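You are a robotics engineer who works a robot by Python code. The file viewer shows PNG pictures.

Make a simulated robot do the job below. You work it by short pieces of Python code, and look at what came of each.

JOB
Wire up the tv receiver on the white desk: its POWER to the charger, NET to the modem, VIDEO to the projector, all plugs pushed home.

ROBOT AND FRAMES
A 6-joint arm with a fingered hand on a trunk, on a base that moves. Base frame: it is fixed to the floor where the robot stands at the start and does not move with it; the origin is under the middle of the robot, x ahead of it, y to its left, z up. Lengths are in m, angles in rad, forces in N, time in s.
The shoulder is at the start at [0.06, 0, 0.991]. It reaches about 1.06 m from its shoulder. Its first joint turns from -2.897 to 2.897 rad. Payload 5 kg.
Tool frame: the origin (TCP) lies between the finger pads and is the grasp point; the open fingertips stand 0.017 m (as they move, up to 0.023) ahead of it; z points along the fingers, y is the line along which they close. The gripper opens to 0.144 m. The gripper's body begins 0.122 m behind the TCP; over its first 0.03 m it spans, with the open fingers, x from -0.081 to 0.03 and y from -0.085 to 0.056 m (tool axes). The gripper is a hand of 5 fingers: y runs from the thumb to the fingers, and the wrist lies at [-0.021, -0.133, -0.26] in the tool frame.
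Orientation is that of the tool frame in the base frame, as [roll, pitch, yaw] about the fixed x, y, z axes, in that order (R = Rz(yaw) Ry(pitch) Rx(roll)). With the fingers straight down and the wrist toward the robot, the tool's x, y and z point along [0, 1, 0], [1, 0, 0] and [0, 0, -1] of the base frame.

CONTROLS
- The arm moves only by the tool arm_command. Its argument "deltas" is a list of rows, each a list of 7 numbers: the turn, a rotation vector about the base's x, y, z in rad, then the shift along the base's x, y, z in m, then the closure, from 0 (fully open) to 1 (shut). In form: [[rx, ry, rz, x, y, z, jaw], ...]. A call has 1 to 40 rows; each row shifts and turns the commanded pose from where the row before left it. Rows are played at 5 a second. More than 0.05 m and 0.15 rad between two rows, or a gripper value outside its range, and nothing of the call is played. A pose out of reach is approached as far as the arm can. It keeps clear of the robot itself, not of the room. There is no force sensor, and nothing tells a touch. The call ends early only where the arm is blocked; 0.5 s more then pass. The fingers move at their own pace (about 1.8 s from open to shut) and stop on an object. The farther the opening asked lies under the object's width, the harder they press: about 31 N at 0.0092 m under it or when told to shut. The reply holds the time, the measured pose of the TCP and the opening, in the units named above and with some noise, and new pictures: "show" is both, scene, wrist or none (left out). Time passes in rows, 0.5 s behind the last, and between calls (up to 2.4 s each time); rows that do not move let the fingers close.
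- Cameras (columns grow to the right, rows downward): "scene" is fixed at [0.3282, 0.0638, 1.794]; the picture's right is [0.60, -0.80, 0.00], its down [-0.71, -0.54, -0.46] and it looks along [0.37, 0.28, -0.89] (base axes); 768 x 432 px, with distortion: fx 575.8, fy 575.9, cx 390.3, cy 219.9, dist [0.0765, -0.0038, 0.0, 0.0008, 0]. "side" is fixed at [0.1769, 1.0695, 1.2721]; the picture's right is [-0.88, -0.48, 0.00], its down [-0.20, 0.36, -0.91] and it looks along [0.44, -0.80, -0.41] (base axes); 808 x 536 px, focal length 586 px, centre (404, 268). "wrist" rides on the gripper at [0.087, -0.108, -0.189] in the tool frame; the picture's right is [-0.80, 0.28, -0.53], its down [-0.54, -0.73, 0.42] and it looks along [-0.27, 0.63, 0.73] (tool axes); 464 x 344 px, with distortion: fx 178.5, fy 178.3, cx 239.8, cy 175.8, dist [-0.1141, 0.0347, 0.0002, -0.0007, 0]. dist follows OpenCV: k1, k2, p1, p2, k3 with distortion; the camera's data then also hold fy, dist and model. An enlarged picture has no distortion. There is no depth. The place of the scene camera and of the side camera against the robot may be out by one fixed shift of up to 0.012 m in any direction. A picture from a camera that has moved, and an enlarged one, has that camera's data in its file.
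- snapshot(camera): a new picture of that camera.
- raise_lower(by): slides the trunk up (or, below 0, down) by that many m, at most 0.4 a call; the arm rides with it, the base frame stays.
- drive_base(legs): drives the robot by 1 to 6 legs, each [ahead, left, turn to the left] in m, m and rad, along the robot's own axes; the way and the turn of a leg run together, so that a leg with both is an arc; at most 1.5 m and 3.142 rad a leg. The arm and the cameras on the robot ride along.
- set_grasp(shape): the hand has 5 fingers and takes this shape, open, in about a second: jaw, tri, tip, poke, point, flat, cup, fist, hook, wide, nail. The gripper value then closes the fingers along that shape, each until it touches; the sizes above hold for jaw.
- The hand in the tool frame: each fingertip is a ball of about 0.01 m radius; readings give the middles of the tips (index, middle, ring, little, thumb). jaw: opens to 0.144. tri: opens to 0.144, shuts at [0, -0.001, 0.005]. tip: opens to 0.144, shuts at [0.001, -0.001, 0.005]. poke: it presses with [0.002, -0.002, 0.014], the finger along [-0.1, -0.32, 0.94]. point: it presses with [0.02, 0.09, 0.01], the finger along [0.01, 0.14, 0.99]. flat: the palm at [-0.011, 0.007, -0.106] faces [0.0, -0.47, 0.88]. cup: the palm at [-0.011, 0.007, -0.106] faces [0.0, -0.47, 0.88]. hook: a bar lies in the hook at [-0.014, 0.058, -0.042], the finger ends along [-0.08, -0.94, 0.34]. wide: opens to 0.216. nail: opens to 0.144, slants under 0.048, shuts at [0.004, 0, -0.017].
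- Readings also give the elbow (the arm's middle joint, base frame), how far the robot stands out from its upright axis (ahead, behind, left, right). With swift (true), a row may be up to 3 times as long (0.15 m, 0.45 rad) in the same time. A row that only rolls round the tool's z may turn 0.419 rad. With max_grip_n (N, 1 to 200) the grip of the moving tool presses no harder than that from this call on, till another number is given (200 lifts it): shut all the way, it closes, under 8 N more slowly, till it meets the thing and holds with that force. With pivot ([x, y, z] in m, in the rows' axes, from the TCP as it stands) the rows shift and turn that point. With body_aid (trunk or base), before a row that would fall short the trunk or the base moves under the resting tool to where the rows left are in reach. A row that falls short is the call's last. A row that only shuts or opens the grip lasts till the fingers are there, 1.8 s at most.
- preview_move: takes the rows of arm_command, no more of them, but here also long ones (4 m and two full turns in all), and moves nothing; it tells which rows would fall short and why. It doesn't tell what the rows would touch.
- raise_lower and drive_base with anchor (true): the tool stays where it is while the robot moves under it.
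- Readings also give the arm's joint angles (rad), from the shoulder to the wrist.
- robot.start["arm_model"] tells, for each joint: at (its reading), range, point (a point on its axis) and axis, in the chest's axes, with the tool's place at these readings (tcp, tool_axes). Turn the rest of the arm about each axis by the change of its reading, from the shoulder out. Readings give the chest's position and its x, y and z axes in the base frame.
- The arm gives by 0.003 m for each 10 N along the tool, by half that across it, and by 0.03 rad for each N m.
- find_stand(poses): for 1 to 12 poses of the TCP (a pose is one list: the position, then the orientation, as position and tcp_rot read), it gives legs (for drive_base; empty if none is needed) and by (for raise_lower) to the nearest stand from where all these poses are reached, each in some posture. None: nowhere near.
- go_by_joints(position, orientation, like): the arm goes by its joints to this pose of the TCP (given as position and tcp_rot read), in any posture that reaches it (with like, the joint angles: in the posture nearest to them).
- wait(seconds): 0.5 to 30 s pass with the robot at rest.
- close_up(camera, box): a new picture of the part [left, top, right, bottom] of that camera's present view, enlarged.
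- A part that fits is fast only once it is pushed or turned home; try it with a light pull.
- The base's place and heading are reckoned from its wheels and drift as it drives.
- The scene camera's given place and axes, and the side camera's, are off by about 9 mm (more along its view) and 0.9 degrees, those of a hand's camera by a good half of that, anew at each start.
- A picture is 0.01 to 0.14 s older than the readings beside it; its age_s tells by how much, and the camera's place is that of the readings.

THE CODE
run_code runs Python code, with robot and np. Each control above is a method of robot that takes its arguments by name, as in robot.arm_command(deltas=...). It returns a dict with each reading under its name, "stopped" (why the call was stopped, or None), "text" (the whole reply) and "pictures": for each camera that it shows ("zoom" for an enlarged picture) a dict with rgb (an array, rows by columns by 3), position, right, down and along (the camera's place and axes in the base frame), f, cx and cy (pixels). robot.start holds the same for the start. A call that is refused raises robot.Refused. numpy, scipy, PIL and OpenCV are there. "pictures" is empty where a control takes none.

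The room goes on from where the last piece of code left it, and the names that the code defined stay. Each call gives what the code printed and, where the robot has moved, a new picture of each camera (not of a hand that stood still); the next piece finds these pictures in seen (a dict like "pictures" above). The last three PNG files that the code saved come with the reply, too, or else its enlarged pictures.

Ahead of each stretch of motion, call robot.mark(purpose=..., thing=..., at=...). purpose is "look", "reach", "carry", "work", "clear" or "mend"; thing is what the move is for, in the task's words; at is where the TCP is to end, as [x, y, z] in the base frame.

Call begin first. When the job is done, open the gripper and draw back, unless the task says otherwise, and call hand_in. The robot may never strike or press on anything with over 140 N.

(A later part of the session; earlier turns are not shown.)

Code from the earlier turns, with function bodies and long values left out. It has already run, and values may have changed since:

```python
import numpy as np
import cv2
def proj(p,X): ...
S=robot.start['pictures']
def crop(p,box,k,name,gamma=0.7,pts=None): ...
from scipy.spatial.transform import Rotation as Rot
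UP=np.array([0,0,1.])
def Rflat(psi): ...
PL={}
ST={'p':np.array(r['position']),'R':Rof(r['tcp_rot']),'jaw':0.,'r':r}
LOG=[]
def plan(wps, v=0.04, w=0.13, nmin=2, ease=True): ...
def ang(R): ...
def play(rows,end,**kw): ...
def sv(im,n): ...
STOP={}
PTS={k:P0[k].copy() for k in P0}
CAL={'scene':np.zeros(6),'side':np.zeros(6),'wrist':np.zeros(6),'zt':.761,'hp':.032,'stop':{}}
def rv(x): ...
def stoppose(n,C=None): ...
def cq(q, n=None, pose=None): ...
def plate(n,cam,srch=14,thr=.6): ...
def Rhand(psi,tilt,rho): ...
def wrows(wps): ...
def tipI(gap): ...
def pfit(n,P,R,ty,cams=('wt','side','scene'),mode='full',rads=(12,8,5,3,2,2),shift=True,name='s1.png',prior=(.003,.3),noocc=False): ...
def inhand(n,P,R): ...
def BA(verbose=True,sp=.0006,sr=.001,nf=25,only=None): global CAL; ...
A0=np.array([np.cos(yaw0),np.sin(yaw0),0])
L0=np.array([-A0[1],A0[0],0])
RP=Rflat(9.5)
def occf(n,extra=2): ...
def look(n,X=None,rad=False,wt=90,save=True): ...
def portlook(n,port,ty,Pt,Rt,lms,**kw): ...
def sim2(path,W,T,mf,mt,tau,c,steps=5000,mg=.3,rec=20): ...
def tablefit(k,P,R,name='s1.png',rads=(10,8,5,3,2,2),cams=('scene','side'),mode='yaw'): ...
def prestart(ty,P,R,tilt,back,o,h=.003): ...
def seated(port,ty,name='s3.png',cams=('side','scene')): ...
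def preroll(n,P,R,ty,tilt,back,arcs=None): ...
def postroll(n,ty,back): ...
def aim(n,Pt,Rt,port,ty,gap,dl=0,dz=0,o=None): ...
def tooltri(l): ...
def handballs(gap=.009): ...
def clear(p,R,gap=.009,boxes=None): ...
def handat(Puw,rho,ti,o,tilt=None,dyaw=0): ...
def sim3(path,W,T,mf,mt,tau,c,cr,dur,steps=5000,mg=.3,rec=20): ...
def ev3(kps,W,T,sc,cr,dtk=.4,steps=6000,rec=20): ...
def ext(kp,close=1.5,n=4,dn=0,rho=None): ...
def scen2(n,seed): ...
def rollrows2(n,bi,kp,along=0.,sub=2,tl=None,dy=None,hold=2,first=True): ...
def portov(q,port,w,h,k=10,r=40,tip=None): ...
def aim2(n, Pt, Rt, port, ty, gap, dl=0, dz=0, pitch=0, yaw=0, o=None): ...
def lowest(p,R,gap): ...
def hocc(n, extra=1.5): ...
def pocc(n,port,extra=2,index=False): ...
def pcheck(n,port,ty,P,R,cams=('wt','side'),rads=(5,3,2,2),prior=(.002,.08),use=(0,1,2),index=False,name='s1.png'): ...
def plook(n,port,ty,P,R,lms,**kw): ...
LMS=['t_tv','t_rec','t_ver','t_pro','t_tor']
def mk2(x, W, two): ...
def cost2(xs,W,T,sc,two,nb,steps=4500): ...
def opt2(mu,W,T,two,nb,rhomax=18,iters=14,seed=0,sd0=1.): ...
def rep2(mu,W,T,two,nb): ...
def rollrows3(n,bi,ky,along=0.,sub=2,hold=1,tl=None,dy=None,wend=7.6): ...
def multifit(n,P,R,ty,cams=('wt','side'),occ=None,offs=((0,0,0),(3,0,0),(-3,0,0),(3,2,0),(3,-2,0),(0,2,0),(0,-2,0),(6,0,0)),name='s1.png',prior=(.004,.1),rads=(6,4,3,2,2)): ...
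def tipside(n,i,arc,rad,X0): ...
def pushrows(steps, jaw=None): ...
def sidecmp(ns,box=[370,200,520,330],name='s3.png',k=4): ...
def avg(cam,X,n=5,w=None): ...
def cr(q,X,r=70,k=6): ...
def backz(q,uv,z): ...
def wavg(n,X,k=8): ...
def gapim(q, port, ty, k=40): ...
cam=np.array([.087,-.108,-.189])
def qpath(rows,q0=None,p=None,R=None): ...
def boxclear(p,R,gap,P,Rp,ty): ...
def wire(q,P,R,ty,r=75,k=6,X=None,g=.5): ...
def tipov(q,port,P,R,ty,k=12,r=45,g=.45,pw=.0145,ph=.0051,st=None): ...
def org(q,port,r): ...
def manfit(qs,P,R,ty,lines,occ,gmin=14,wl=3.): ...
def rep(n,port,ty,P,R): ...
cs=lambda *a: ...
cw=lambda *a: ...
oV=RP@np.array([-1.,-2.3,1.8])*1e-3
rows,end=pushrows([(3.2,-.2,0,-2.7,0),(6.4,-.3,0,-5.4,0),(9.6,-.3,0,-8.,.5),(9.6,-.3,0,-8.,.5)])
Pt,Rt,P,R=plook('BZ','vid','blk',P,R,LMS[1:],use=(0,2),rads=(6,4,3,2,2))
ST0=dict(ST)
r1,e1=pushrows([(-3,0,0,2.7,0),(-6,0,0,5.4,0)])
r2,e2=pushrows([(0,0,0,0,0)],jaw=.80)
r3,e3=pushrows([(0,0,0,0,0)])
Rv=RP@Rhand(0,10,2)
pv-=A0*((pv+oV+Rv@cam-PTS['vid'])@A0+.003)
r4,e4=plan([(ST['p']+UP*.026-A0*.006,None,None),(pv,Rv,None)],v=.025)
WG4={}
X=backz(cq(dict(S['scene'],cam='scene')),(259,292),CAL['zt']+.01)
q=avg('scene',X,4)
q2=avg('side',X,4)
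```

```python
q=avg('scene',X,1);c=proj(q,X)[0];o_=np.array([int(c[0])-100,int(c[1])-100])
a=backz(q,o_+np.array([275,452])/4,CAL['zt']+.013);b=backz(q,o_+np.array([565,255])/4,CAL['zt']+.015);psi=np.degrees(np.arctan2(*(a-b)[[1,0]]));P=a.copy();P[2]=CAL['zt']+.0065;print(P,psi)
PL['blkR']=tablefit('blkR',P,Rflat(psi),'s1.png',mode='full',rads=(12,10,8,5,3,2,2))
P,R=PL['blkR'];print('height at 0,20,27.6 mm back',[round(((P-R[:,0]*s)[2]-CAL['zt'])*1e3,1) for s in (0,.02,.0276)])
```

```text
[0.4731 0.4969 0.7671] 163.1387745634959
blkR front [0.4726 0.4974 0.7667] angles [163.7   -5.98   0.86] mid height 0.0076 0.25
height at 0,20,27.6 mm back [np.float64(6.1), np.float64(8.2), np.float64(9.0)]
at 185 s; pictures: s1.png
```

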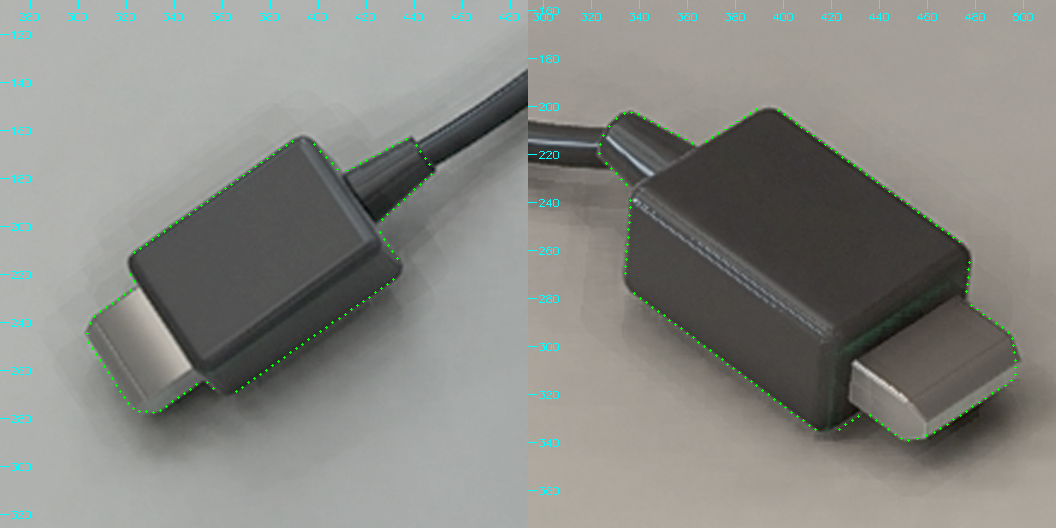

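```python
P,R=PL['blkR'];psi=ang(R)[0];C=P-R[:,0]*.021
Rh=Rhand(psi,8,0);cm=np.array([.0008,-.0002,.0048]);oZ=np.array([-.001,-.0018,.002])
pc_=C.copy();pc_[2]=CAL['zt']+.0003+.0118+.003;ph=pc_-Rh@cm-oZ;print(ph)
w=[(np.array([.72,.31,.862]),Rhand(33,7,-1),None),(np.array([.635,.385,.868]),Rhand(80,4,-6),None),(np.array([.55,.46,.85]),Rhand(128,6,-3),None),(ph+np.array([.004,-.002,.035]),Rhand(psi-4,8,0),None),(ph+UP*.012,Rh,None),(ph,Rh,None)]
rows,end=plan(w,v=.04,w=.14)
qpath(rows);print(robot.preview_move(deltas=rows.tolist())['text'])
```

```text
[0.4951 0.4932 0.7783]
[0.767 0.291 0.847] [-0.06  0.4   1.5  -1.11  1.3   1.44] dq 0.03 e 0.0000 (np.float64(46.5), 'index', 'rcv')
[0.758 0.294 0.851] [-0.06  0.35  1.55 -1.08  1.24  1.39] dq 0.06 e 0.0000 (np.float64(54.7), 'index', 'rcv')
[0.743 0.299 0.856] [-0.04  0.28  1.63 -1.02  1.15  1.29] dq 0.09 e 0.0000 (np.float64(67.6), 'index', 'rcv')
[0.727 0.306 0.861] [-0.03  0.21  1.7  -0.94  1.06  1.17] dq 0.13 e 0.0000 (np.float64(81.0), 'index', 'rcv')
[0.712 0.315 0.863] [-0.01  0.15  1.77 -0.85  0.98  1.03] dq 0.14 e 0.0000 (np.float64(91.0), 'index', 'rcv')
[0.697 0.326 0.865] [ 0.    0.1   1.82 -0.76  0.9   0.87] dq 0.15 e 0.0000 (np.float64(99.1), 'index', 'rcv')
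[0.683 0.338 0.866] [ 0.01  0.05  1.86 -0.65  0.85  0.7 ] dq 0.18 e 0.0000 (np.float64(106.8), 'index', 'rcv')
[0.669 0.352 0.867] [ 0.02  0.02  1.9  -0.53  0.81  0.5 ] dq 0.19 e 0.0000 (np.float64(114.4), 'index', 'rcv')
[0.656 0.365 0.868] [ 0.03 -0.02  1.93 -0.41  0.8   0.29] dq 0.21 e 0.0000 (np.float64(121.6), 'index2', 'rcv')
[0.642 0.379 0.868] [ 0.03 -0.04  1.95 -0.29  0.8   0.08] dq 0.22 e 0.0000 (np.float64(128.8), 'index2', 'rcv')
[0.628 0.391 0.868] [ 0.04 -0.07  1.97 -0.17  0.8  -0.14] dq 0.22 e 0.0000 (np.float64(136.9), 'index2', 'rcv')
[0.614 0.404 0.867] [ 0.06 -0.1   2.01 -0.04  0.8  -0.37] dq 0.22 e 0.0000 (np.float64(140.6), 'index', 'usbplug')
[0.6   0.417 0.864] [ 0.06 -0.12  2.04  0.08  0.82 -0.59] dq 0.22 e 0.0000 (np.float64(141.9), 'index', 'usbplug')
[0.586 0.43  0.861] [ 0.07 -0.13  2.06  0.18  0.86 -0.8 ] dq 0.21 e 0.0000 (np.float64(146.5), 'index2', 'usbplug')
[0.572 0.443 0.857] [ 0.08 -0.14  2.08  0.26  0.91 -1.01] dq 0.20 e 0.0000 (np.float64(154.5), 'index2', 'usbplug')
[0.558 0.454 0.853] [ 0.08 -0.14  2.1   0.32  0.97 -1.2 ] dq 0.19 e 0.0000 (np.float64(165.0), 'index2', 'usbplug')
[0.545 0.463 0.848] [ 0.09 -0.13  2.11  0.36  1.04 -1.38] dq 0.18 e 0.0000 (np.float64(171.2), 'curl', 'usbplug')
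[0.531 0.473 0.843] [ 0.09 -0.12  2.11  0.38  1.13 -1.56] dq 0.17 e 0.0000 (np.float64(170.3), 'curl', 'usbplug')
[0.517 0.481 0.835] [ 0.09 -0.1   2.12  0.38  1.21 -1.72] dq 0.16 e 0.0000 (np.float64(171.6), 'curl', 'usbplug')
[0.506 0.488 0.824] [ 0.09 -0.06  2.12  0.38  1.28 -1.88] dq 0.16 e 0.0000 (np.float64(173.3), 'curl', 'usbplug')
[0.498 0.492 0.809] [ 0.08 -0.02  2.12  0.37  1.32 -2.  ] dq 0.13 e 0.0000 (np.float64(173.3), 'curl', 'usbplug')
[0.495 0.493 0.786] [ 0.08  0.02  2.13  0.39  1.3  -2.07] dq 0.07 e 0.0000 (np.float64(170.4), 'curl', 'usbplug')
[0.495 0.493 0.778] [ 0.08  0.03  2.14  0.4   1.29 -2.08] dq 0.02 e 0.0000 (np.float64(169.4), 'curl', 'usbplug')
every row is in reach
fingertips at the last pose, as now bent (base frame): [[0.501, 0.516, 0.774], [0.514, 0.481, 0.845], [0.537, 0.469, 0.852], [0.553, 0.462, 0.86], [0.487, 0.468, 0.776]]
at 185 s; pictures: scene, wrist, side
```

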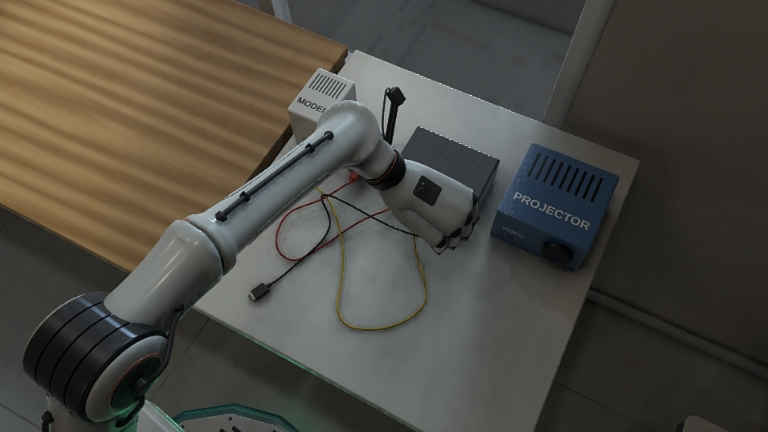

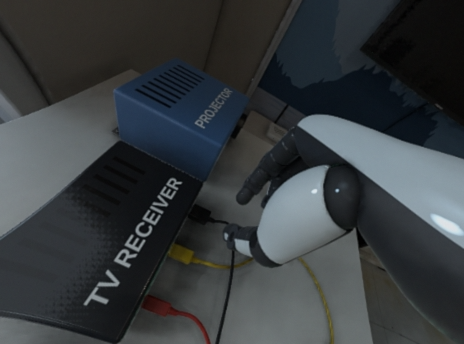

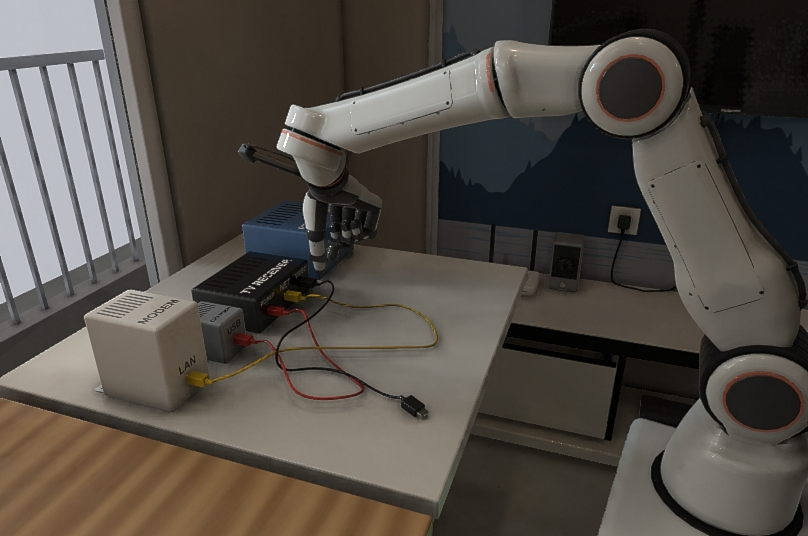

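```python
w=[(np.array([.72,.31,.862]),Rhand(33,7,-1),None),(np.array([.635,.385,.868]),Rhand(80,4,-6),None),(np.array([.55,.46,.852]),Rhand(128,6,-3),None),(ph+np.array([.003,-.0015,.04]),Rhand(psi-3,8,0),None),(ph+UP*.02,Rh,None),(ph,Rh,None)]
r1,e1=plan(w,v=.035,w=.14);print((r1[-5:,3:6]*1e3).round(1).tolist())
robot.mark(purpose='reach',thing='black video plug (second end)',at=ph.tolist())
r=play(r1,e1,max_grip_n=14)
D=look('CB',X=C,rad=True);plate('CB','side');BA(False,nf=10);print('true-cmd',((stoppose('CB')[0]-ST['p'])*1e3).round(1))
P,R=pfit('CB',*PL['blkR'],'blk',cams=('wt','side'),rads=(6,4,3,2,2),name='s2.png');Pt,Rt=inhand('CB',P,R)
p,Rh_=stoppose('CB');print('tip heights',[round(((p+Rh_@STOP['CB']['tips'][i])[2]-CAL['zt'])*1e3,1) for i in (0,4)])
```

```text
[[-12.8, 7.5, -7.8], [-10.1, 5.6, -11.1], [-5.6, 2.9, -20.7], [-0.2, 0.1, -18.0], [0.0, 0.0, -6.7]]
t 190.6 rows 24 pos [0.4951, 0.4915, 0.781] err mm [ 0.  -1.7  2.7] rot err deg [-0.11 -0.25  0.23] open 0.0301 
 tips [0.0001, 0.0255, 0.0057] [-0.0004, -0.0245, 0.0038] q [0.086, 0.031, 0.0, 2.133, 0.394, 1.293, -2.086]
stop CB cmd [0.4951 0.4932 0.7783] read-cmd [ 0.  -1.7  2.7] cam-cmd [-1.5 -1.4  2.2] rot read [-0.11 -0.25  0.23] cam [-0.19 -0.19  0.16]
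plate CB side [ 0.88 -4.65] 0.74
true-cmd [-0.4 -1.2  2.3]
front [0.4717 0.4982 0.7675] yaw/pitch/roll [163.89  -6.05  -0.23] mid height 0.0083 e 0.26 shifts [[0.0, 0.0], [-1.8, -0.4]]
in hand: front [21.8 -0.3 16.3] angles [  0.01 -13.81  -0.35] tips in plug frame [array([-23.6, -25.9,   4.9]), array([-24.5,  24.1,   6.9])]
tip heights [np.float64(14.3), np.float64(16.3)]
at 191 s; pictures: scene, wrist, side, s1.png, s3.png, s2.png
```

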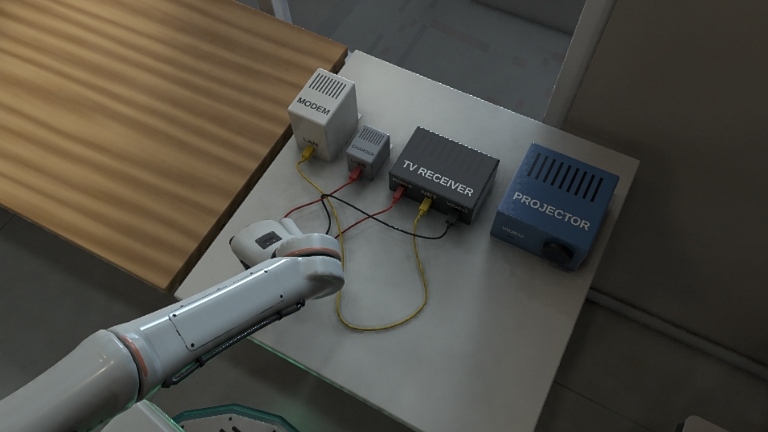

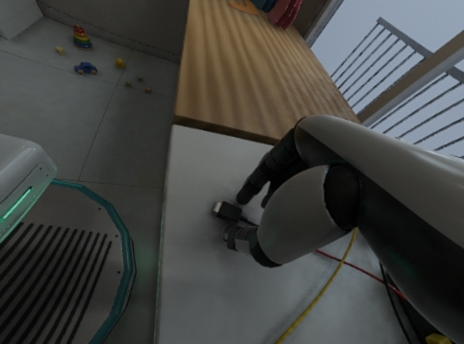

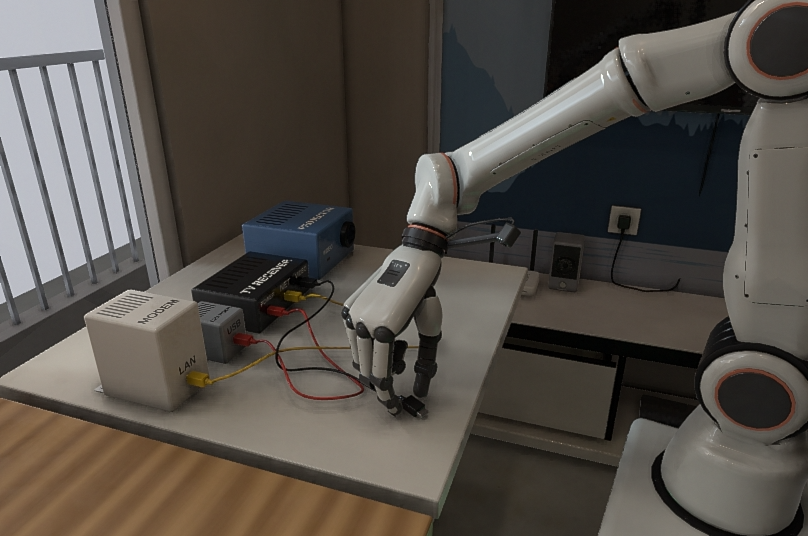

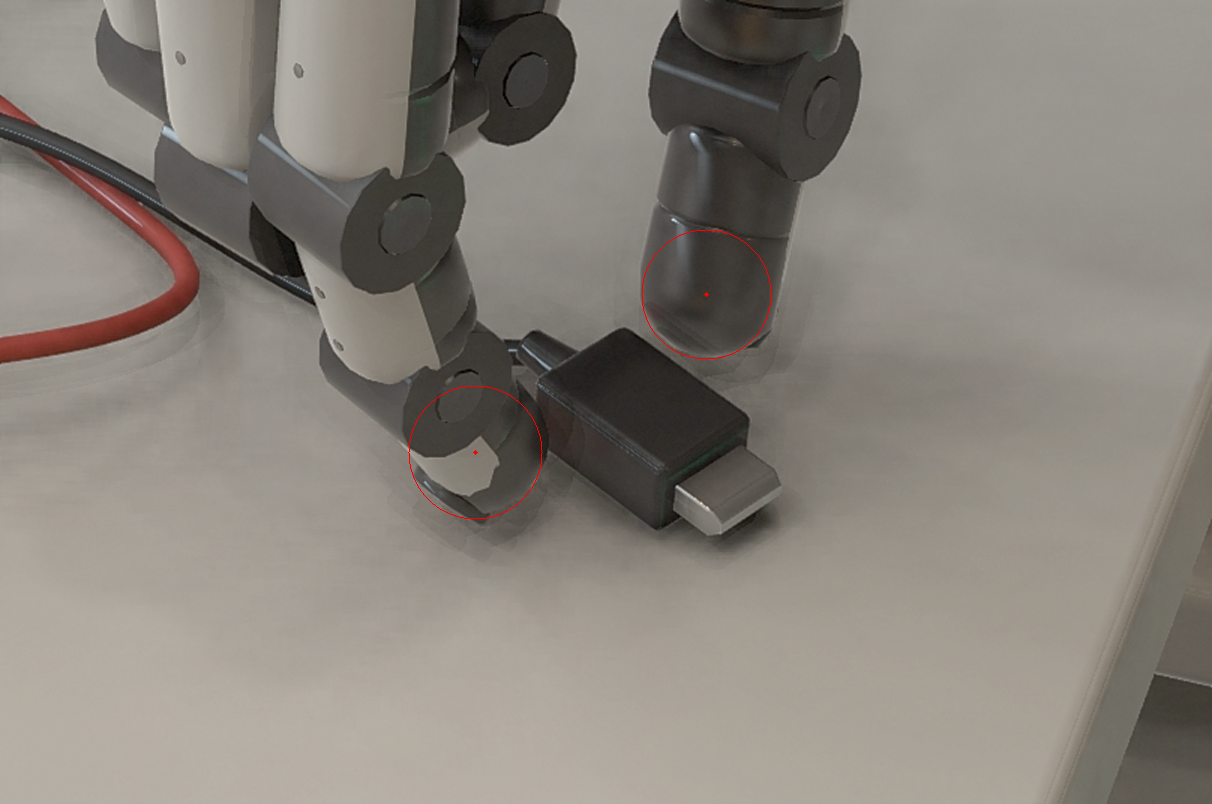

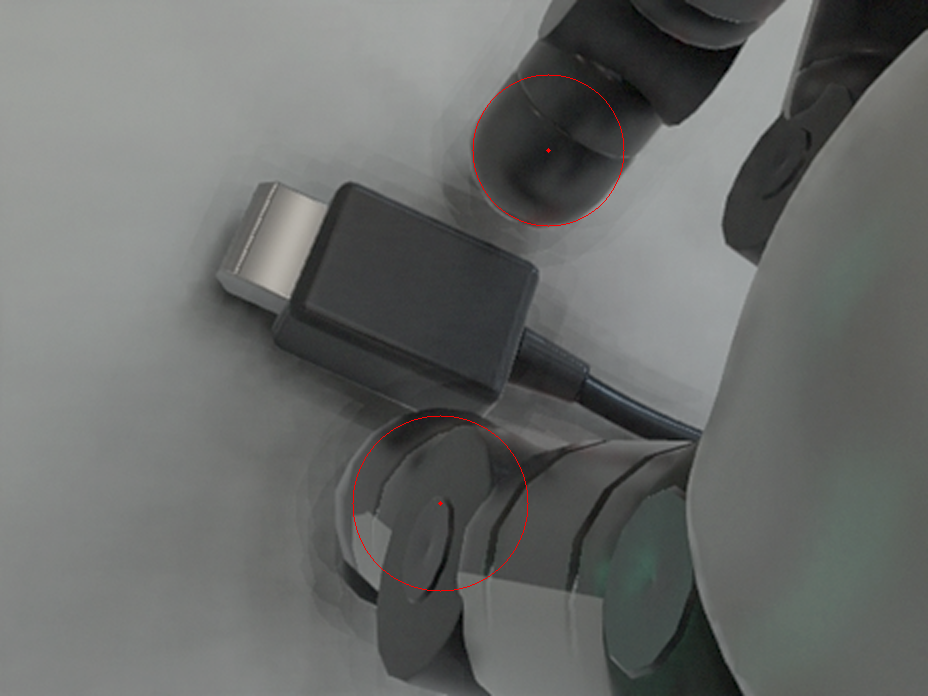

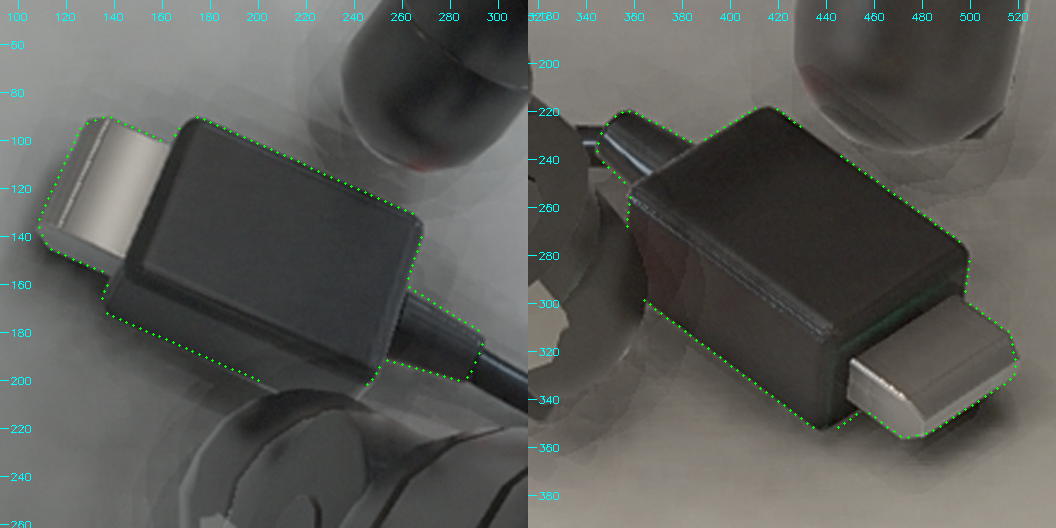

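```python
qa=avg('side',PTS['prj'],12);qb=avg('scene',PTS['prj'],12);QP=(qa,qb)
def pov(q,port,k=14,r=30,pw=.0158,ph=.0061):
    c=proj(q,PTS[port])[0];bx=[int(c[0])-r,int(c[1])-r,int(c[0])+r,int(c[1])+r];im=q['rgb'][bx[1]:bx[3],bx[0]:bx[2]].astype(float);im=cv2.resize((np.clip(im/np.percentile(im,99.5),0,1)**.8*255).astype(np.uint8),None,fx=k,fy=k,interpolation=cv2.INTER_CUBIC)
    for u in proj(q,np.array([PTS[port]+L0*a*pw/2+UP*b*ph/2 for a in (1,-1) for b in (1,-1)])): cv2.circle(im,tuple(((u-bx[:2]+.5)*k).round().astype(int)),3,(255,0,0),-1)
    return im
sv(np.hstack([pov(qa,'prj'),pov(qb,'prj')]),'s1.png')
a=Rflat(ang(R)[0]);p1=ST['p']+a@np.array([1.3,.9,-3.2])*1e-3
rows,end=wrows([(ST['p']*.4+p1*.6,None,.83),(p1,None,.86),(p1,None,1.),(p1,None,1.)])
robot.mark(purpose='reach',thing='black video plug (second end)',at=p1.tolist())
r=play(rows,end)
D=look('CC',X=C,save=False);plate('CC','side');BA(False,nf=10);print('true-cmd',((stoppose('CC')[0]-ST['p'])*1e3).round(1))
P,R=multifit('CC',P,R,'blk',name='s2.png',offs=((0,0,0),(0,1,0),(0,-1,0)));Pt,Rt=inhand('CC',P,R)
```

```text
t 192.8 rows 4 pos [0.4933, 0.4909, 0.7763] err mm [-0.3 -1.8  1.2] rot err deg [-0.18 -0.28  0.06] open 0.0213 
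 tips [0.0003, 0.0184, 0.0052] [0.0, -0.0178, 0.0025] q [0.086, 0.033, 0.0, 2.142, 0.4, 1.286, -2.091]
stop CC cmd [0.4936 0.4927 0.7751] read-cmd [-0.3 -1.8  1.2] cam-cmd [-0.5 -3.   2.3] rot read [-0.18 -0.28  0.06] cam [-0.19 -0.38  0.08]
plate CC side [-0.09 -1.26] 0.74
true-cmd [ 0.3 -2.2  1.9]
score 0.74 front [0.4725 0.4966 0.7668] [164.66  -6.78   0.7 ] mid height 0.0078
in hand: front [20.6 -0.1 13.1] angles [  0.9  -14.37   0.73] tips in plug frame [array([-21.9, -18.1,   2.8]), array([-22.4,  18.1,   5. ])]
at 193 s; pictures: scene, wrist, side, s1.png, s2.png
```

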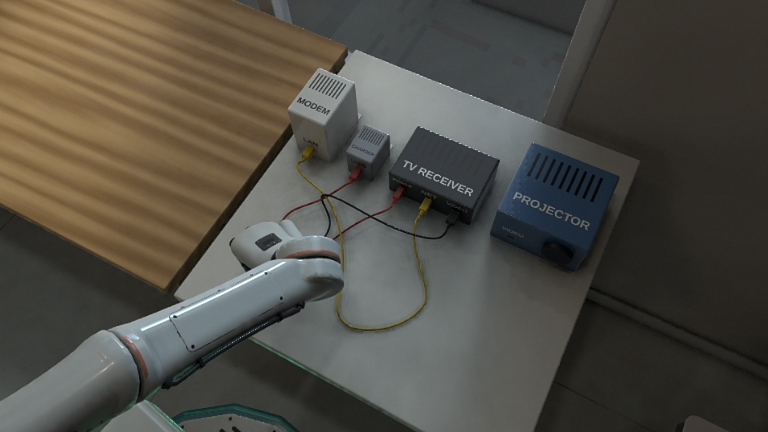

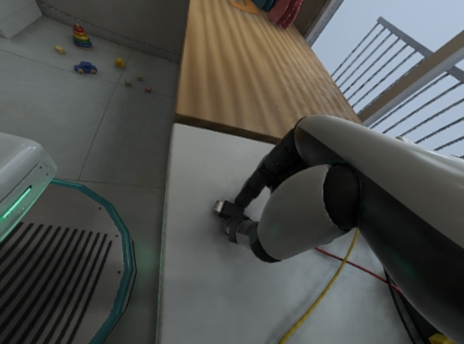

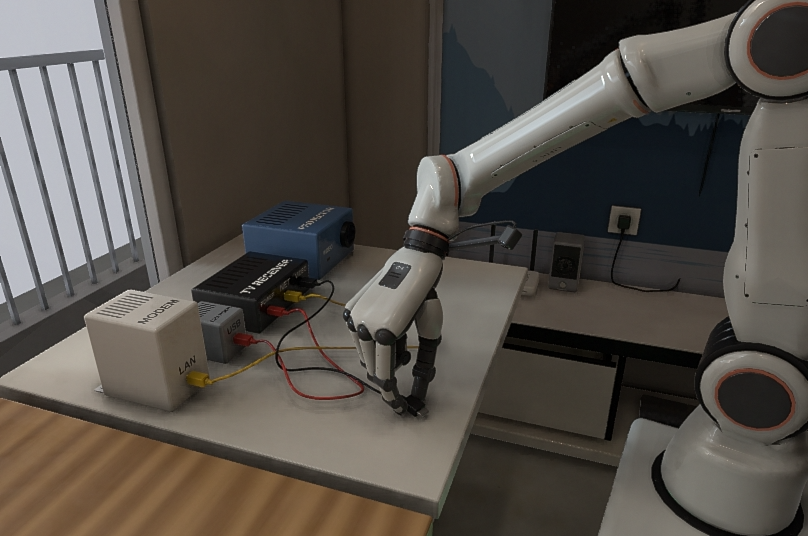

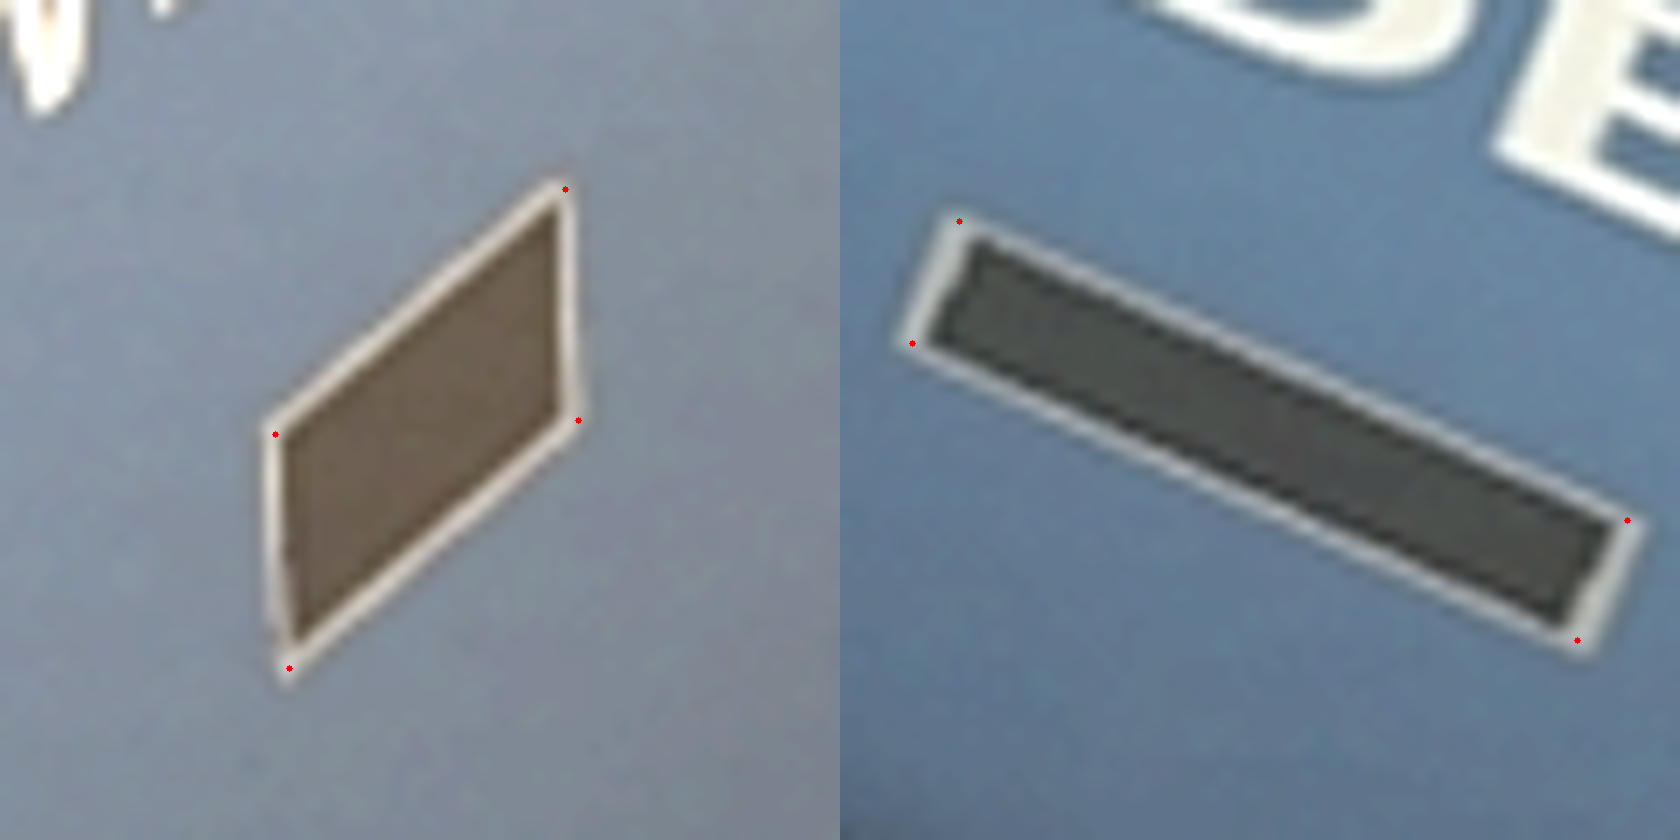

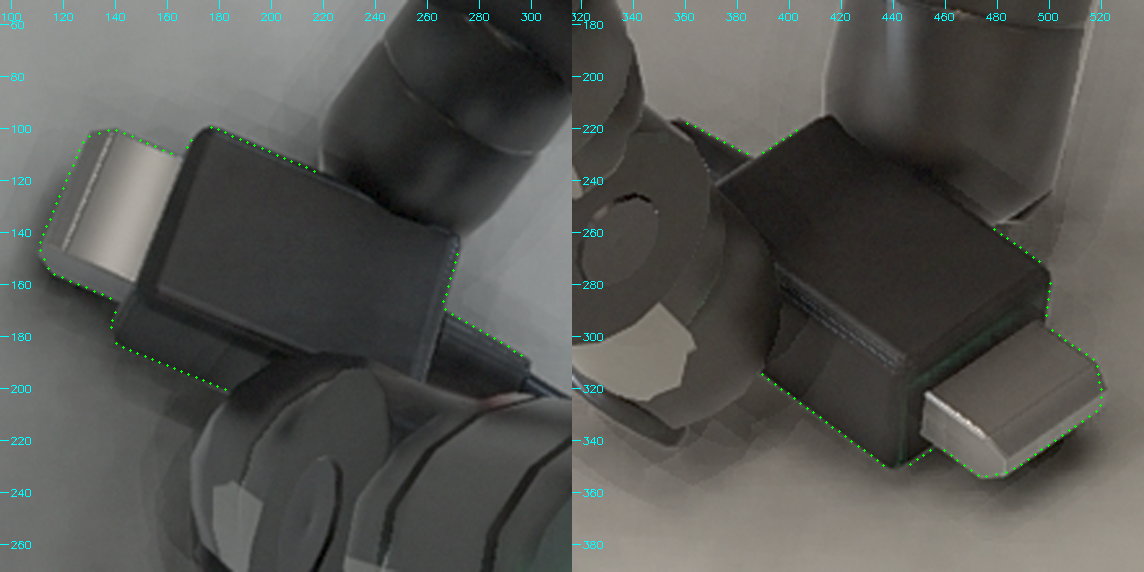

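```python
for i in range(3):
    s=robot.snapshot(camera='wrist');print({k:s.get(k) for k in ('clock','opening')},s.get('fingertips',[[]]*5)[0],s.get('fingertips',[[]]*5)[4])
print(ST['r']['text'])
oP=RP@np.array([-.8,-2.1,1.6])*1e-3
pa,Ra=aim('CC',Pt,Rt,'prj','blk',.009,dz=.0005,o=oP);print(pa,ang(RP.T@Ra@Rot.from_euler('x',180,degrees=True).as_matrix()),clear(pa+oP+A0*.0182,Ra,.016),clear(pa+oP+A0*.022,rv(UP*np.radians(-10))@Ra,.014))
```

```text
{'clock': None, 'opening': None} [] []
{'clock': None, 'opening': None} [] []
{'clock': None, 'opening': None} [] []
clock: 192.8
position: [0.4933, 0.4909, 0.7763]
tcp_rot: [-3.14, -0.134, 2.858]
opening: 0.0213
shape: tip
fingertips: [[0.0003, 0.0184, 0.0052], [-0.012, -0.0033, -0.0833], [-0.036, -0.0065, -0.0915], [-0.0513, -0.008, -0.1004], [0.0, -0.0178, 0.0025]]
joint angles: [0.086, 0.033, 0.0, 2.142, 0.4, 1.286, -2.091]
elbow: [0.1472, 0.3795, 1.2324]
joints allow a turn about the tool's z of: [0.873, -0.873]
trunk travel left (down, up): [-0.29, 0.3]
robot x, y, heading: [0.0377, 0.3839, 0.001]
stands out: [0.562, 0.319, 0.319, 0.319]
chest position: [0.0406, 0.3811, 0.8815]
chest axes: [[1.0, 0.0025, -0.0006], [-0.0025, 1.0, -0.0005], [0.0006, 0.0005, 1.0]]
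[0.8033 0.1804 0.799 ] [-0.73 14.38 -0.53] [(np.float64(9.3), 'thumb', 'prj'), (np.float64(9.9), 'index', 'prj'), (np.float64(10.7), 'index2', 'prj')] [(np.float64(2.4), 'thumbIP', 'prj'), (np.float64(2.6), 'thumb', 'prj'), (np.float64(7.2), 'thumb2', 'prj')]
at 193 s; pictures: none, as the robot has not moved
```

```python
for r_ in LOG[-48:]:
    t=np.array(r_['fingertips']);print(r_['clock'],r_['opening'],'sep %.1f'%((t[0,1]-t[4,1])*1e3),t[0].tolist(),t[4].tolist(),t[1].tolist())
qw=wavg('CC',C,4);qs2=avg('side',C,4);sv(np.hstack([cr(qw,C,100,4),cr(qs2,C,100,4)]),'s1.png')
```

```text
80.9 0.0079 sep 27.0 [0.0024, 0.0132, 0.0063] [0.0004, -0.0138, 0.0022] [-0.0116, -0.0025, -0.0824]
82.3 0.0079 sep 27.1 [0.0027, 0.0142, 0.0063] [-0.0015, -0.0129, 0.0027] [-0.0116, -0.0025, -0.0824]
83.2 0.008 sep 27.1 [0.0027, 0.0142, 0.0063] [-0.0015, -0.0129, 0.0027] [-0.0116, -0.0025, -0.0824]
84.3 0.0084 sep 26.1 [0.0018, 0.0126, 0.0065] [0.0013, -0.0135, 0.0023] [-0.0116, -0.0025, -0.0824]
89.5 0.0068 sep 27.5 [0.001, 0.0133, 0.0056] [0.0002, -0.0142, 0.0037] [-0.0119, -0.0058, -0.0676]
93.0 0.0121 sep 28.0 [0.0003, 0.0138, 0.0052] [0.0002, -0.0142, 0.0037] [-0.0119, -0.0043, -0.0832]
96.4 0.0112 sep 28.3 [0.0003, 0.0138, 0.0052] [0.0008, -0.0145, 0.0023] [-0.012, -0.003, -0.0833]
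98.1 0.0094 sep 28.2 [0.0018, 0.0151, 0.0056] [-0.0007, -0.0131, 0.0024] [-0.012, -0.003, -0.0833]
99.5 0.0086 sep 26.5 [0.0008, 0.0154, 0.0065] [-0.0019, -0.0111, 0.0028] [-0.012, -0.003, -0.0833]
100.3 0.0081 sep 26.5 [0.0008, 0.0154, 0.0065] [-0.003, -0.0111, 0.0029] [-0.012, -0.003, -0.0833]
101.6 0.0076 sep 25.9 [0.0007, 0.0142, 0.0068] [0.0002, -0.0117, 0.0032] [-0.012, -0.003, -0.0833]
106.8 0.0099 sep 32.3 [0.002, 0.0151, 0.0059] [0.0, -0.0172, 0.0054] [-0.0132, -0.0051, -0.0668]
110.3 0.0119 sep 33.7 [0.0014, 0.015, 0.0049] [0.0005, -0.0187, 0.0046] [-0.0132, -0.0051, -0.0668]
111.4 0.0107 sep 29.2 [0.0022, 0.0132, 0.0051] [0.0012, -0.016, 0.0042] [-0.0121, -0.0049, -0.0774]
115.6 0.0115 sep 30.8 [0.0014, 0.0148, 0.0043] [0.0012, -0.016, 0.0042] [-0.0127, -0.0028, -0.0825]
117.3 0.0113 sep 29.1 [0.0008, 0.0141, 0.0048] [0.0001, -0.015, 0.0041] [-0.0127, -0.0028, -0.0825]
118.4 0.0098 sep 27.0 [0.0008, 0.0141, 0.0048] [-0.0007, -0.0129, 0.0033] [-0.0127, -0.0028, -0.0825]
119.5 0.0095 sep 28.0 [0.0008, 0.0141, 0.0048] [-0.0015, -0.0139, 0.0028] [-0.0127, -0.0028, -0.0825]
120.2 0.0094 sep 27.5 [0.0008, 0.0141, 0.0048] [-0.0037, -0.0134, 0.0025] [-0.0127, -0.0028, -0.0825]
121.5 0.0092 sep 27.4 [0.0018, 0.0136, 0.0061] [-0.0015, -0.0138, 0.0039] [-0.012, -0.0025, -0.0859]
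124.2 0.0222 sep 46.7 [0.0018, 0.0228, 0.0067] [0.0007, -0.0239, 0.0043] [-0.0119, -0.0049, -0.07]
130.4 0.0221 sep 45.9 [0.0013, 0.022, 0.0064] [0.0007, -0.0239, 0.0043] [-0.0117, -0.0051, -0.0673]
132.6 0.0073 sep 30.2 [0.0025, 0.0158, 0.006] [-0.0053, -0.0144, 0.0034] [-0.012, -0.0044, -0.0829]
133.5 0.0073 sep 28.7 [0.0025, 0.0158, 0.006] [-0.0053, -0.0129, 0.0021] [-0.0124, -0.0031, -0.084]
134.5 0.0074 sep 30.2 [0.0025, 0.0158, 0.006] [-0.0024, -0.0144, 0.0039] [-0.0124, -0.0031, -0.084]
135.3 0.0073 sep 30.2 [0.0025, 0.0158, 0.006] [-0.0024, -0.0144, 0.0039] [-0.0124, -0.0031, -0.084]
137.6 0.0242 sep 44.5 [0.0015, 0.0217, 0.0054] [-0.0002, -0.0228, 0.0038] [-0.0116, -0.0058, -0.0679]
140.5 0.0242 sep 42.7 [0.0009, 0.0199, 0.006] [-0.0002, -0.0228, 0.0038] [-0.0124, -0.0065, -0.0667]
142.2 0.0242 sep 42.7 [0.0009, 0.0199, 0.006] [-0.0002, -0.0228, 0.0038] [-0.0124, -0.0065, -0.0667]
144.3 0.0098 sep 28.7 [0.0009, 0.0151, 0.0054] [-0.0047, -0.0136, 0.0027] [-0.0119, -0.005, -0.0817]
146.4 0.0269 sep 47.4 [-0.0001, 0.0228, 0.0065] [-0.0002, -0.0246, 0.004] [-0.0124, -0.0062, -0.0667]
148.5 0.0272 sep 47.4 [-0.0001, 0.0228, 0.0065] [-0.0002, -0.0246, 0.004] [-0.0124, -0.0062, -0.0667]
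149.9 0.0272 sep 47.4 [-0.0001, 0.0228, 0.0065] [-0.0002, -0.0246, 0.004] [-0.0124, -0.0062, -0.0667]
152.0 0.0114 sep 29.3 [0.002, 0.0143, 0.0055] [-0.0042, -0.015, 0.0028] [-0.0124, -0.0057, -0.0811]
152.8 0.0115 sep 29.1 [0.002, 0.0143, 0.0055] [-0.0032, -0.0148, 0.0038] [-0.0126, -0.0032, -0.0823]
156.1 0.0248 sep 46.9 [0.0014, 0.0238, 0.0059] [-0.0017, -0.0231, 0.005] [-0.0117, -0.0046, -0.0669]
161.9 0.0139 sep 35.7 [0.0007, 0.0173, 0.0061] [-0.0007, -0.0184, 0.0041] [-0.0117, -0.0046, -0.0669]
165.4 0.0141 sep 38.0 [0.0011, 0.0187, 0.0052] [0.0003, -0.0193, 0.0043] [-0.0117, -0.0046, -0.0669]
172.4 0.0128 sep 35.6 [0.0014, 0.0168, 0.0063] [0.0011, -0.0188, 0.0041] [-0.0115, -0.0029, -0.0833]
174.0 0.0124 sep 34.8 [0.0014, 0.0168, 0.0063] [0.0002, -0.018, 0.0042] [-0.0115, -0.0029, -0.0833]
175.5 0.0109 sep 33.9 [0.0025, 0.0172, 0.0057] [-0.0021, -0.0167, 0.0036] [-0.0115, -0.0029, -0.0833]
177.7 0.0307 sep 51.4 [-0.0004, 0.025, 0.0056] [-0.0011, -0.0264, 0.0039] [-0.012, -0.0068, -0.0672]
179.8 0.0125 sep 34.2 [0.0005, 0.0184, 0.006] [-0.0031, -0.0158, 0.0034] [-0.012, -0.0036, -0.082]
180.8 0.0124 sep 34.3 [0.0013, 0.0171, 0.0055] [0.0, -0.0172, 0.004] [-0.012, -0.0023, -0.0822]
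182.0 0.0123 sep 34.0 [0.001, 0.0188, 0.0064] [-0.0045, -0.0152, 0.0028] [-0.012, -0.0023, -0.0822]
185.4 0.0303 sep 50.0 [0.0001, 0.0255, 0.0057] [-0.0004, -0.0245, 0.0038] [-0.0127, -0.0052, -0.0671]
190.6 0.0301 sep 50.0 [0.0001, 0.0255, 0.0057] [-0.0004, -0.0245, 0.0038] [-0.0127, -0.0052, -0.0671]
192.8 0.0213 sep 36.2 [0.0003, 0.0184, 0.0052] [0.0, -0.0178, 0.0025] [-0.012, -0.0033, -0.0833]
at 193 s; pictures: s1.png
```

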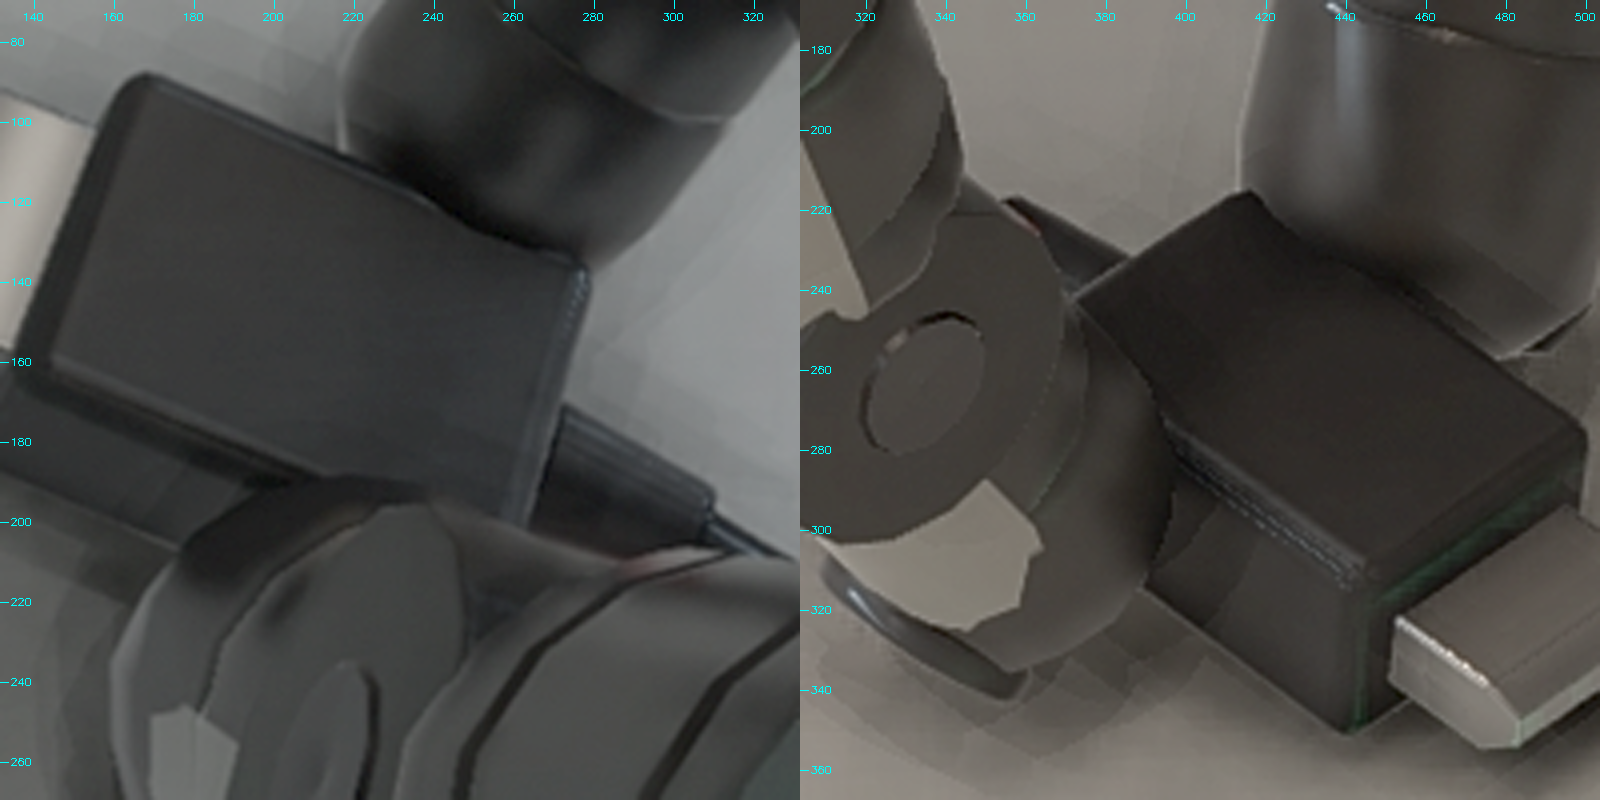

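```python
p0=ST['p'].copy()
w=[(p0+UP*.03,Rhand(163,10,0),None),(np.array([.55,.465,.865]),Rhand(128,10,-3),None),(np.array([.625,.415,.90]),Rhand(78,8,-6),None),(np.array([.672,.37,.89]),Rhand(36,12,-3),None),(np.array([.705,.32,.862]),Rhand(12,14,0),None)]
rows,end=plan(w,v=.035,w=.135);qpath(rows);print(robot.preview_move(deltas=rows.tolist())['text'][:60])
robot.mark(purpose='carry',thing='black video plug to the projector',at=pa.tolist())
r=play(rows,end)
D=look('CD',X=ST['p'],save=False)
q=avg('side',np.array([.69,.40,.81]),3,230);sv(crop(q,[0,0,808,536],2,None,.6),'s1.png')
P,R=multifit('CD',ST['p']+oP+ST['R']@Pt,ST['R']@Rt,'blk',name='s2.png',offs=((0,0,0),(0,1,0),(0,-1,0),(1.5,0,0)));Pt2,Rt2=inhand('CD',P,R)
```

```text
[0.494 0.493 0.783] [ 0.08  0.03  2.13  0.39  1.3  -2.07] dq 0.02 e 0.0000 (np.float64(171.1), 'curl', 'usbplug')
[0.494 0.493 0.801] [ 0.08  0.01  2.1   0.35  1.36 -2.04] dq 0.06 e 0.0000 (np.float64(173.4), 'curl', 'usbplug')
[0.496 0.492 0.819] [ 0.09 -0.03  2.1   0.36  1.34 -1.93] dq 0.11 e 0.0000 (np.float64(176.5), 'curl', 'usbplug')
[0.506 0.487 0.834] [ 0.1  -0.07  2.1   0.37  1.3  -1.79] dq 0.15 e 0.0000 (np.float64(176.2), 'curl', 'usbplug')
[0.521 0.48  0.847] [ 0.1  -0.09  2.08  0.37  1.24 -1.64] dq 0.15 e 0.0000 (np.float64(173.6), 'curl', 'usbplug')
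[0.537 0.472 0.857] [ 0.11 -0.1   2.07  0.36  1.18 -1.49] dq 0.15 e 0.0000 (np.float64(172.7), 'curl', 'usbplug')
[0.55  0.465 0.865] [ 0.11 -0.11  2.05  0.34  1.11 -1.32] dq 0.16 e 0.0000 (np.float64(175.4), 'curl', 'usbplug')
[0.562 0.458 0.873] [ 0.1  -0.13  2.05  0.31  1.05 -1.15] dq 0.17 e 0.0000 (np.float64(169.5), 'index', 'usbplug')
[0.574 0.451 0.88 ] [ 0.09 -0.14  2.03  0.26  0.99 -0.96] dq 0.19 e 0.0000 (np.float64(162.6), 'index', 'usbplug')
[0.586 0.443 0.887] [ 0.07 -0.14  2.02  0.18  0.94 -0.76] dq 0.20 e 0.0000 (np.float64(157.2), 'index', 'usbplug')
[0.597 0.436 0.893] [ 0.06 -0.14  2.    0.09  0.9  -0.55] dq 0.21 e 0.0000 (np.float64(154.0), 'index', 'usbplug')
[0.608 0.428 0.897] [ 0.04 -0.13  1.98 -0.02  0.88 -0.33] dq 0.22 e 0.0000 (np.float64(152.5), 'index', 'usbplug')
[0.619 0.42  0.899] [ 0.01 -0.12  1.96 -0.14  0.87 -0.11] dq 0.22 e 0.0000 (np.float64(152.5), 'index', 'usbplug')
[0.628 0.412 0.9  ] [-0.01 -0.11  1.94 -0.26  0.87  0.11] dq 0.22 e 0.0000 (np.float64(152.6), 'index', 'rcv')
[0.637 0.405 0.899] [-0.02 -0.1   1.94 -0.37  0.86  0.32] dq 0.21 e 0.0000 (np.float64(148.0), 'index', 'rcv')
[0.645 0.398 0.898] [-0.04 -0.09  1.94 -0.49  0.87  0.53] dq 0.21 e 0.0000 (np.float64(144.0), 'index', 'rcv')
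[0.653 0.391 0.896] [-0.06 -0.07  1.93 -0.6   0.89  0.73] dq 0.20 e 0.0000 (np.float64(140.4), 'index', 'rcv')
[0.66  0.383 0.894] [-0.08 -0.05  1.92 -0.7   0.93  0.91] dq 0.18 e 0.0000 (np.float64(136.8), 'index', 'rcv')
[0.669 0.374 0.891] [-0.09 -0.02  1.9  -0.8   0.98  1.08] dq 0.16 e 0.0000 (np.float64(132.6), 'index', 'rcv')
[0.678 0.362 0.887] [-0.11  0.02  1.87 -0.89  1.04  1.23] dq 0.15 e 0.0000 (np.float64(126.1), 'index', 'rcv')
[0.688 0.348 0.879] [-0.11  0.07  1.84 -0.97  1.1   1.37] dq 0.14 e 0.0000 (np.float64(118.0), 'index', 'rcv')
[0.697 0.333 0.87 ] [-0.11  0.12  1.8  -1.03  1.16  1.48] dq 0.11 e 0.0000 (np.float64(110.6), 'index', 'rcv')
[0.703 0.324 0.864] [-0.11  0.16  1.78 -1.06  1.19  1.54] dq 0.06 e 0.0000 (np.float64(106.0), 'index', 'rcv')
[0.705 0.32  0.862] [-0.11  0.17  1.77 -1.08  1.2   1.56] dq 0.02 e 0.0000 (np.float64(104.3), 'index', 'rcv')
every row is in reach
fingertips at the last pose, as now be
t 197.9 rows 24 pos [0.7065, 0.3177, 0.8632] err mm [ 1.5 -2.3  1.2] rot err deg [0.19 0.06 0.14] open 0.0212 
 tips [0.0003, 0.0184, 0.0052] [0.0009, -0.0186, 0.002] q [-0.096, 0.175, 0.0, 1.766, -1.068, 1.199, 1.552]
stop CD cmd [0.705 0.32  0.862] read-cmd [ 1.5 -2.3  1.2] cam-cmd [ 1.  -2.5  0.1] rot read [0.19 0.06 0.14] cam [0.12 0.01 0.24]
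score 0.76 front [0.7289 0.3235 0.8542] [11.79 -1.47  3.16] mid height 0.094
in hand: front [20.9 -0.1 12.7] angles [ -0.47 -15.49   2.83] tips in plug frame [array([-21.7, -18.6,   2.7]), array([-22.3,  18.6,   4. ])]
at 198 s; pictures: scene, wrist, side, s1.png, s2.png
```

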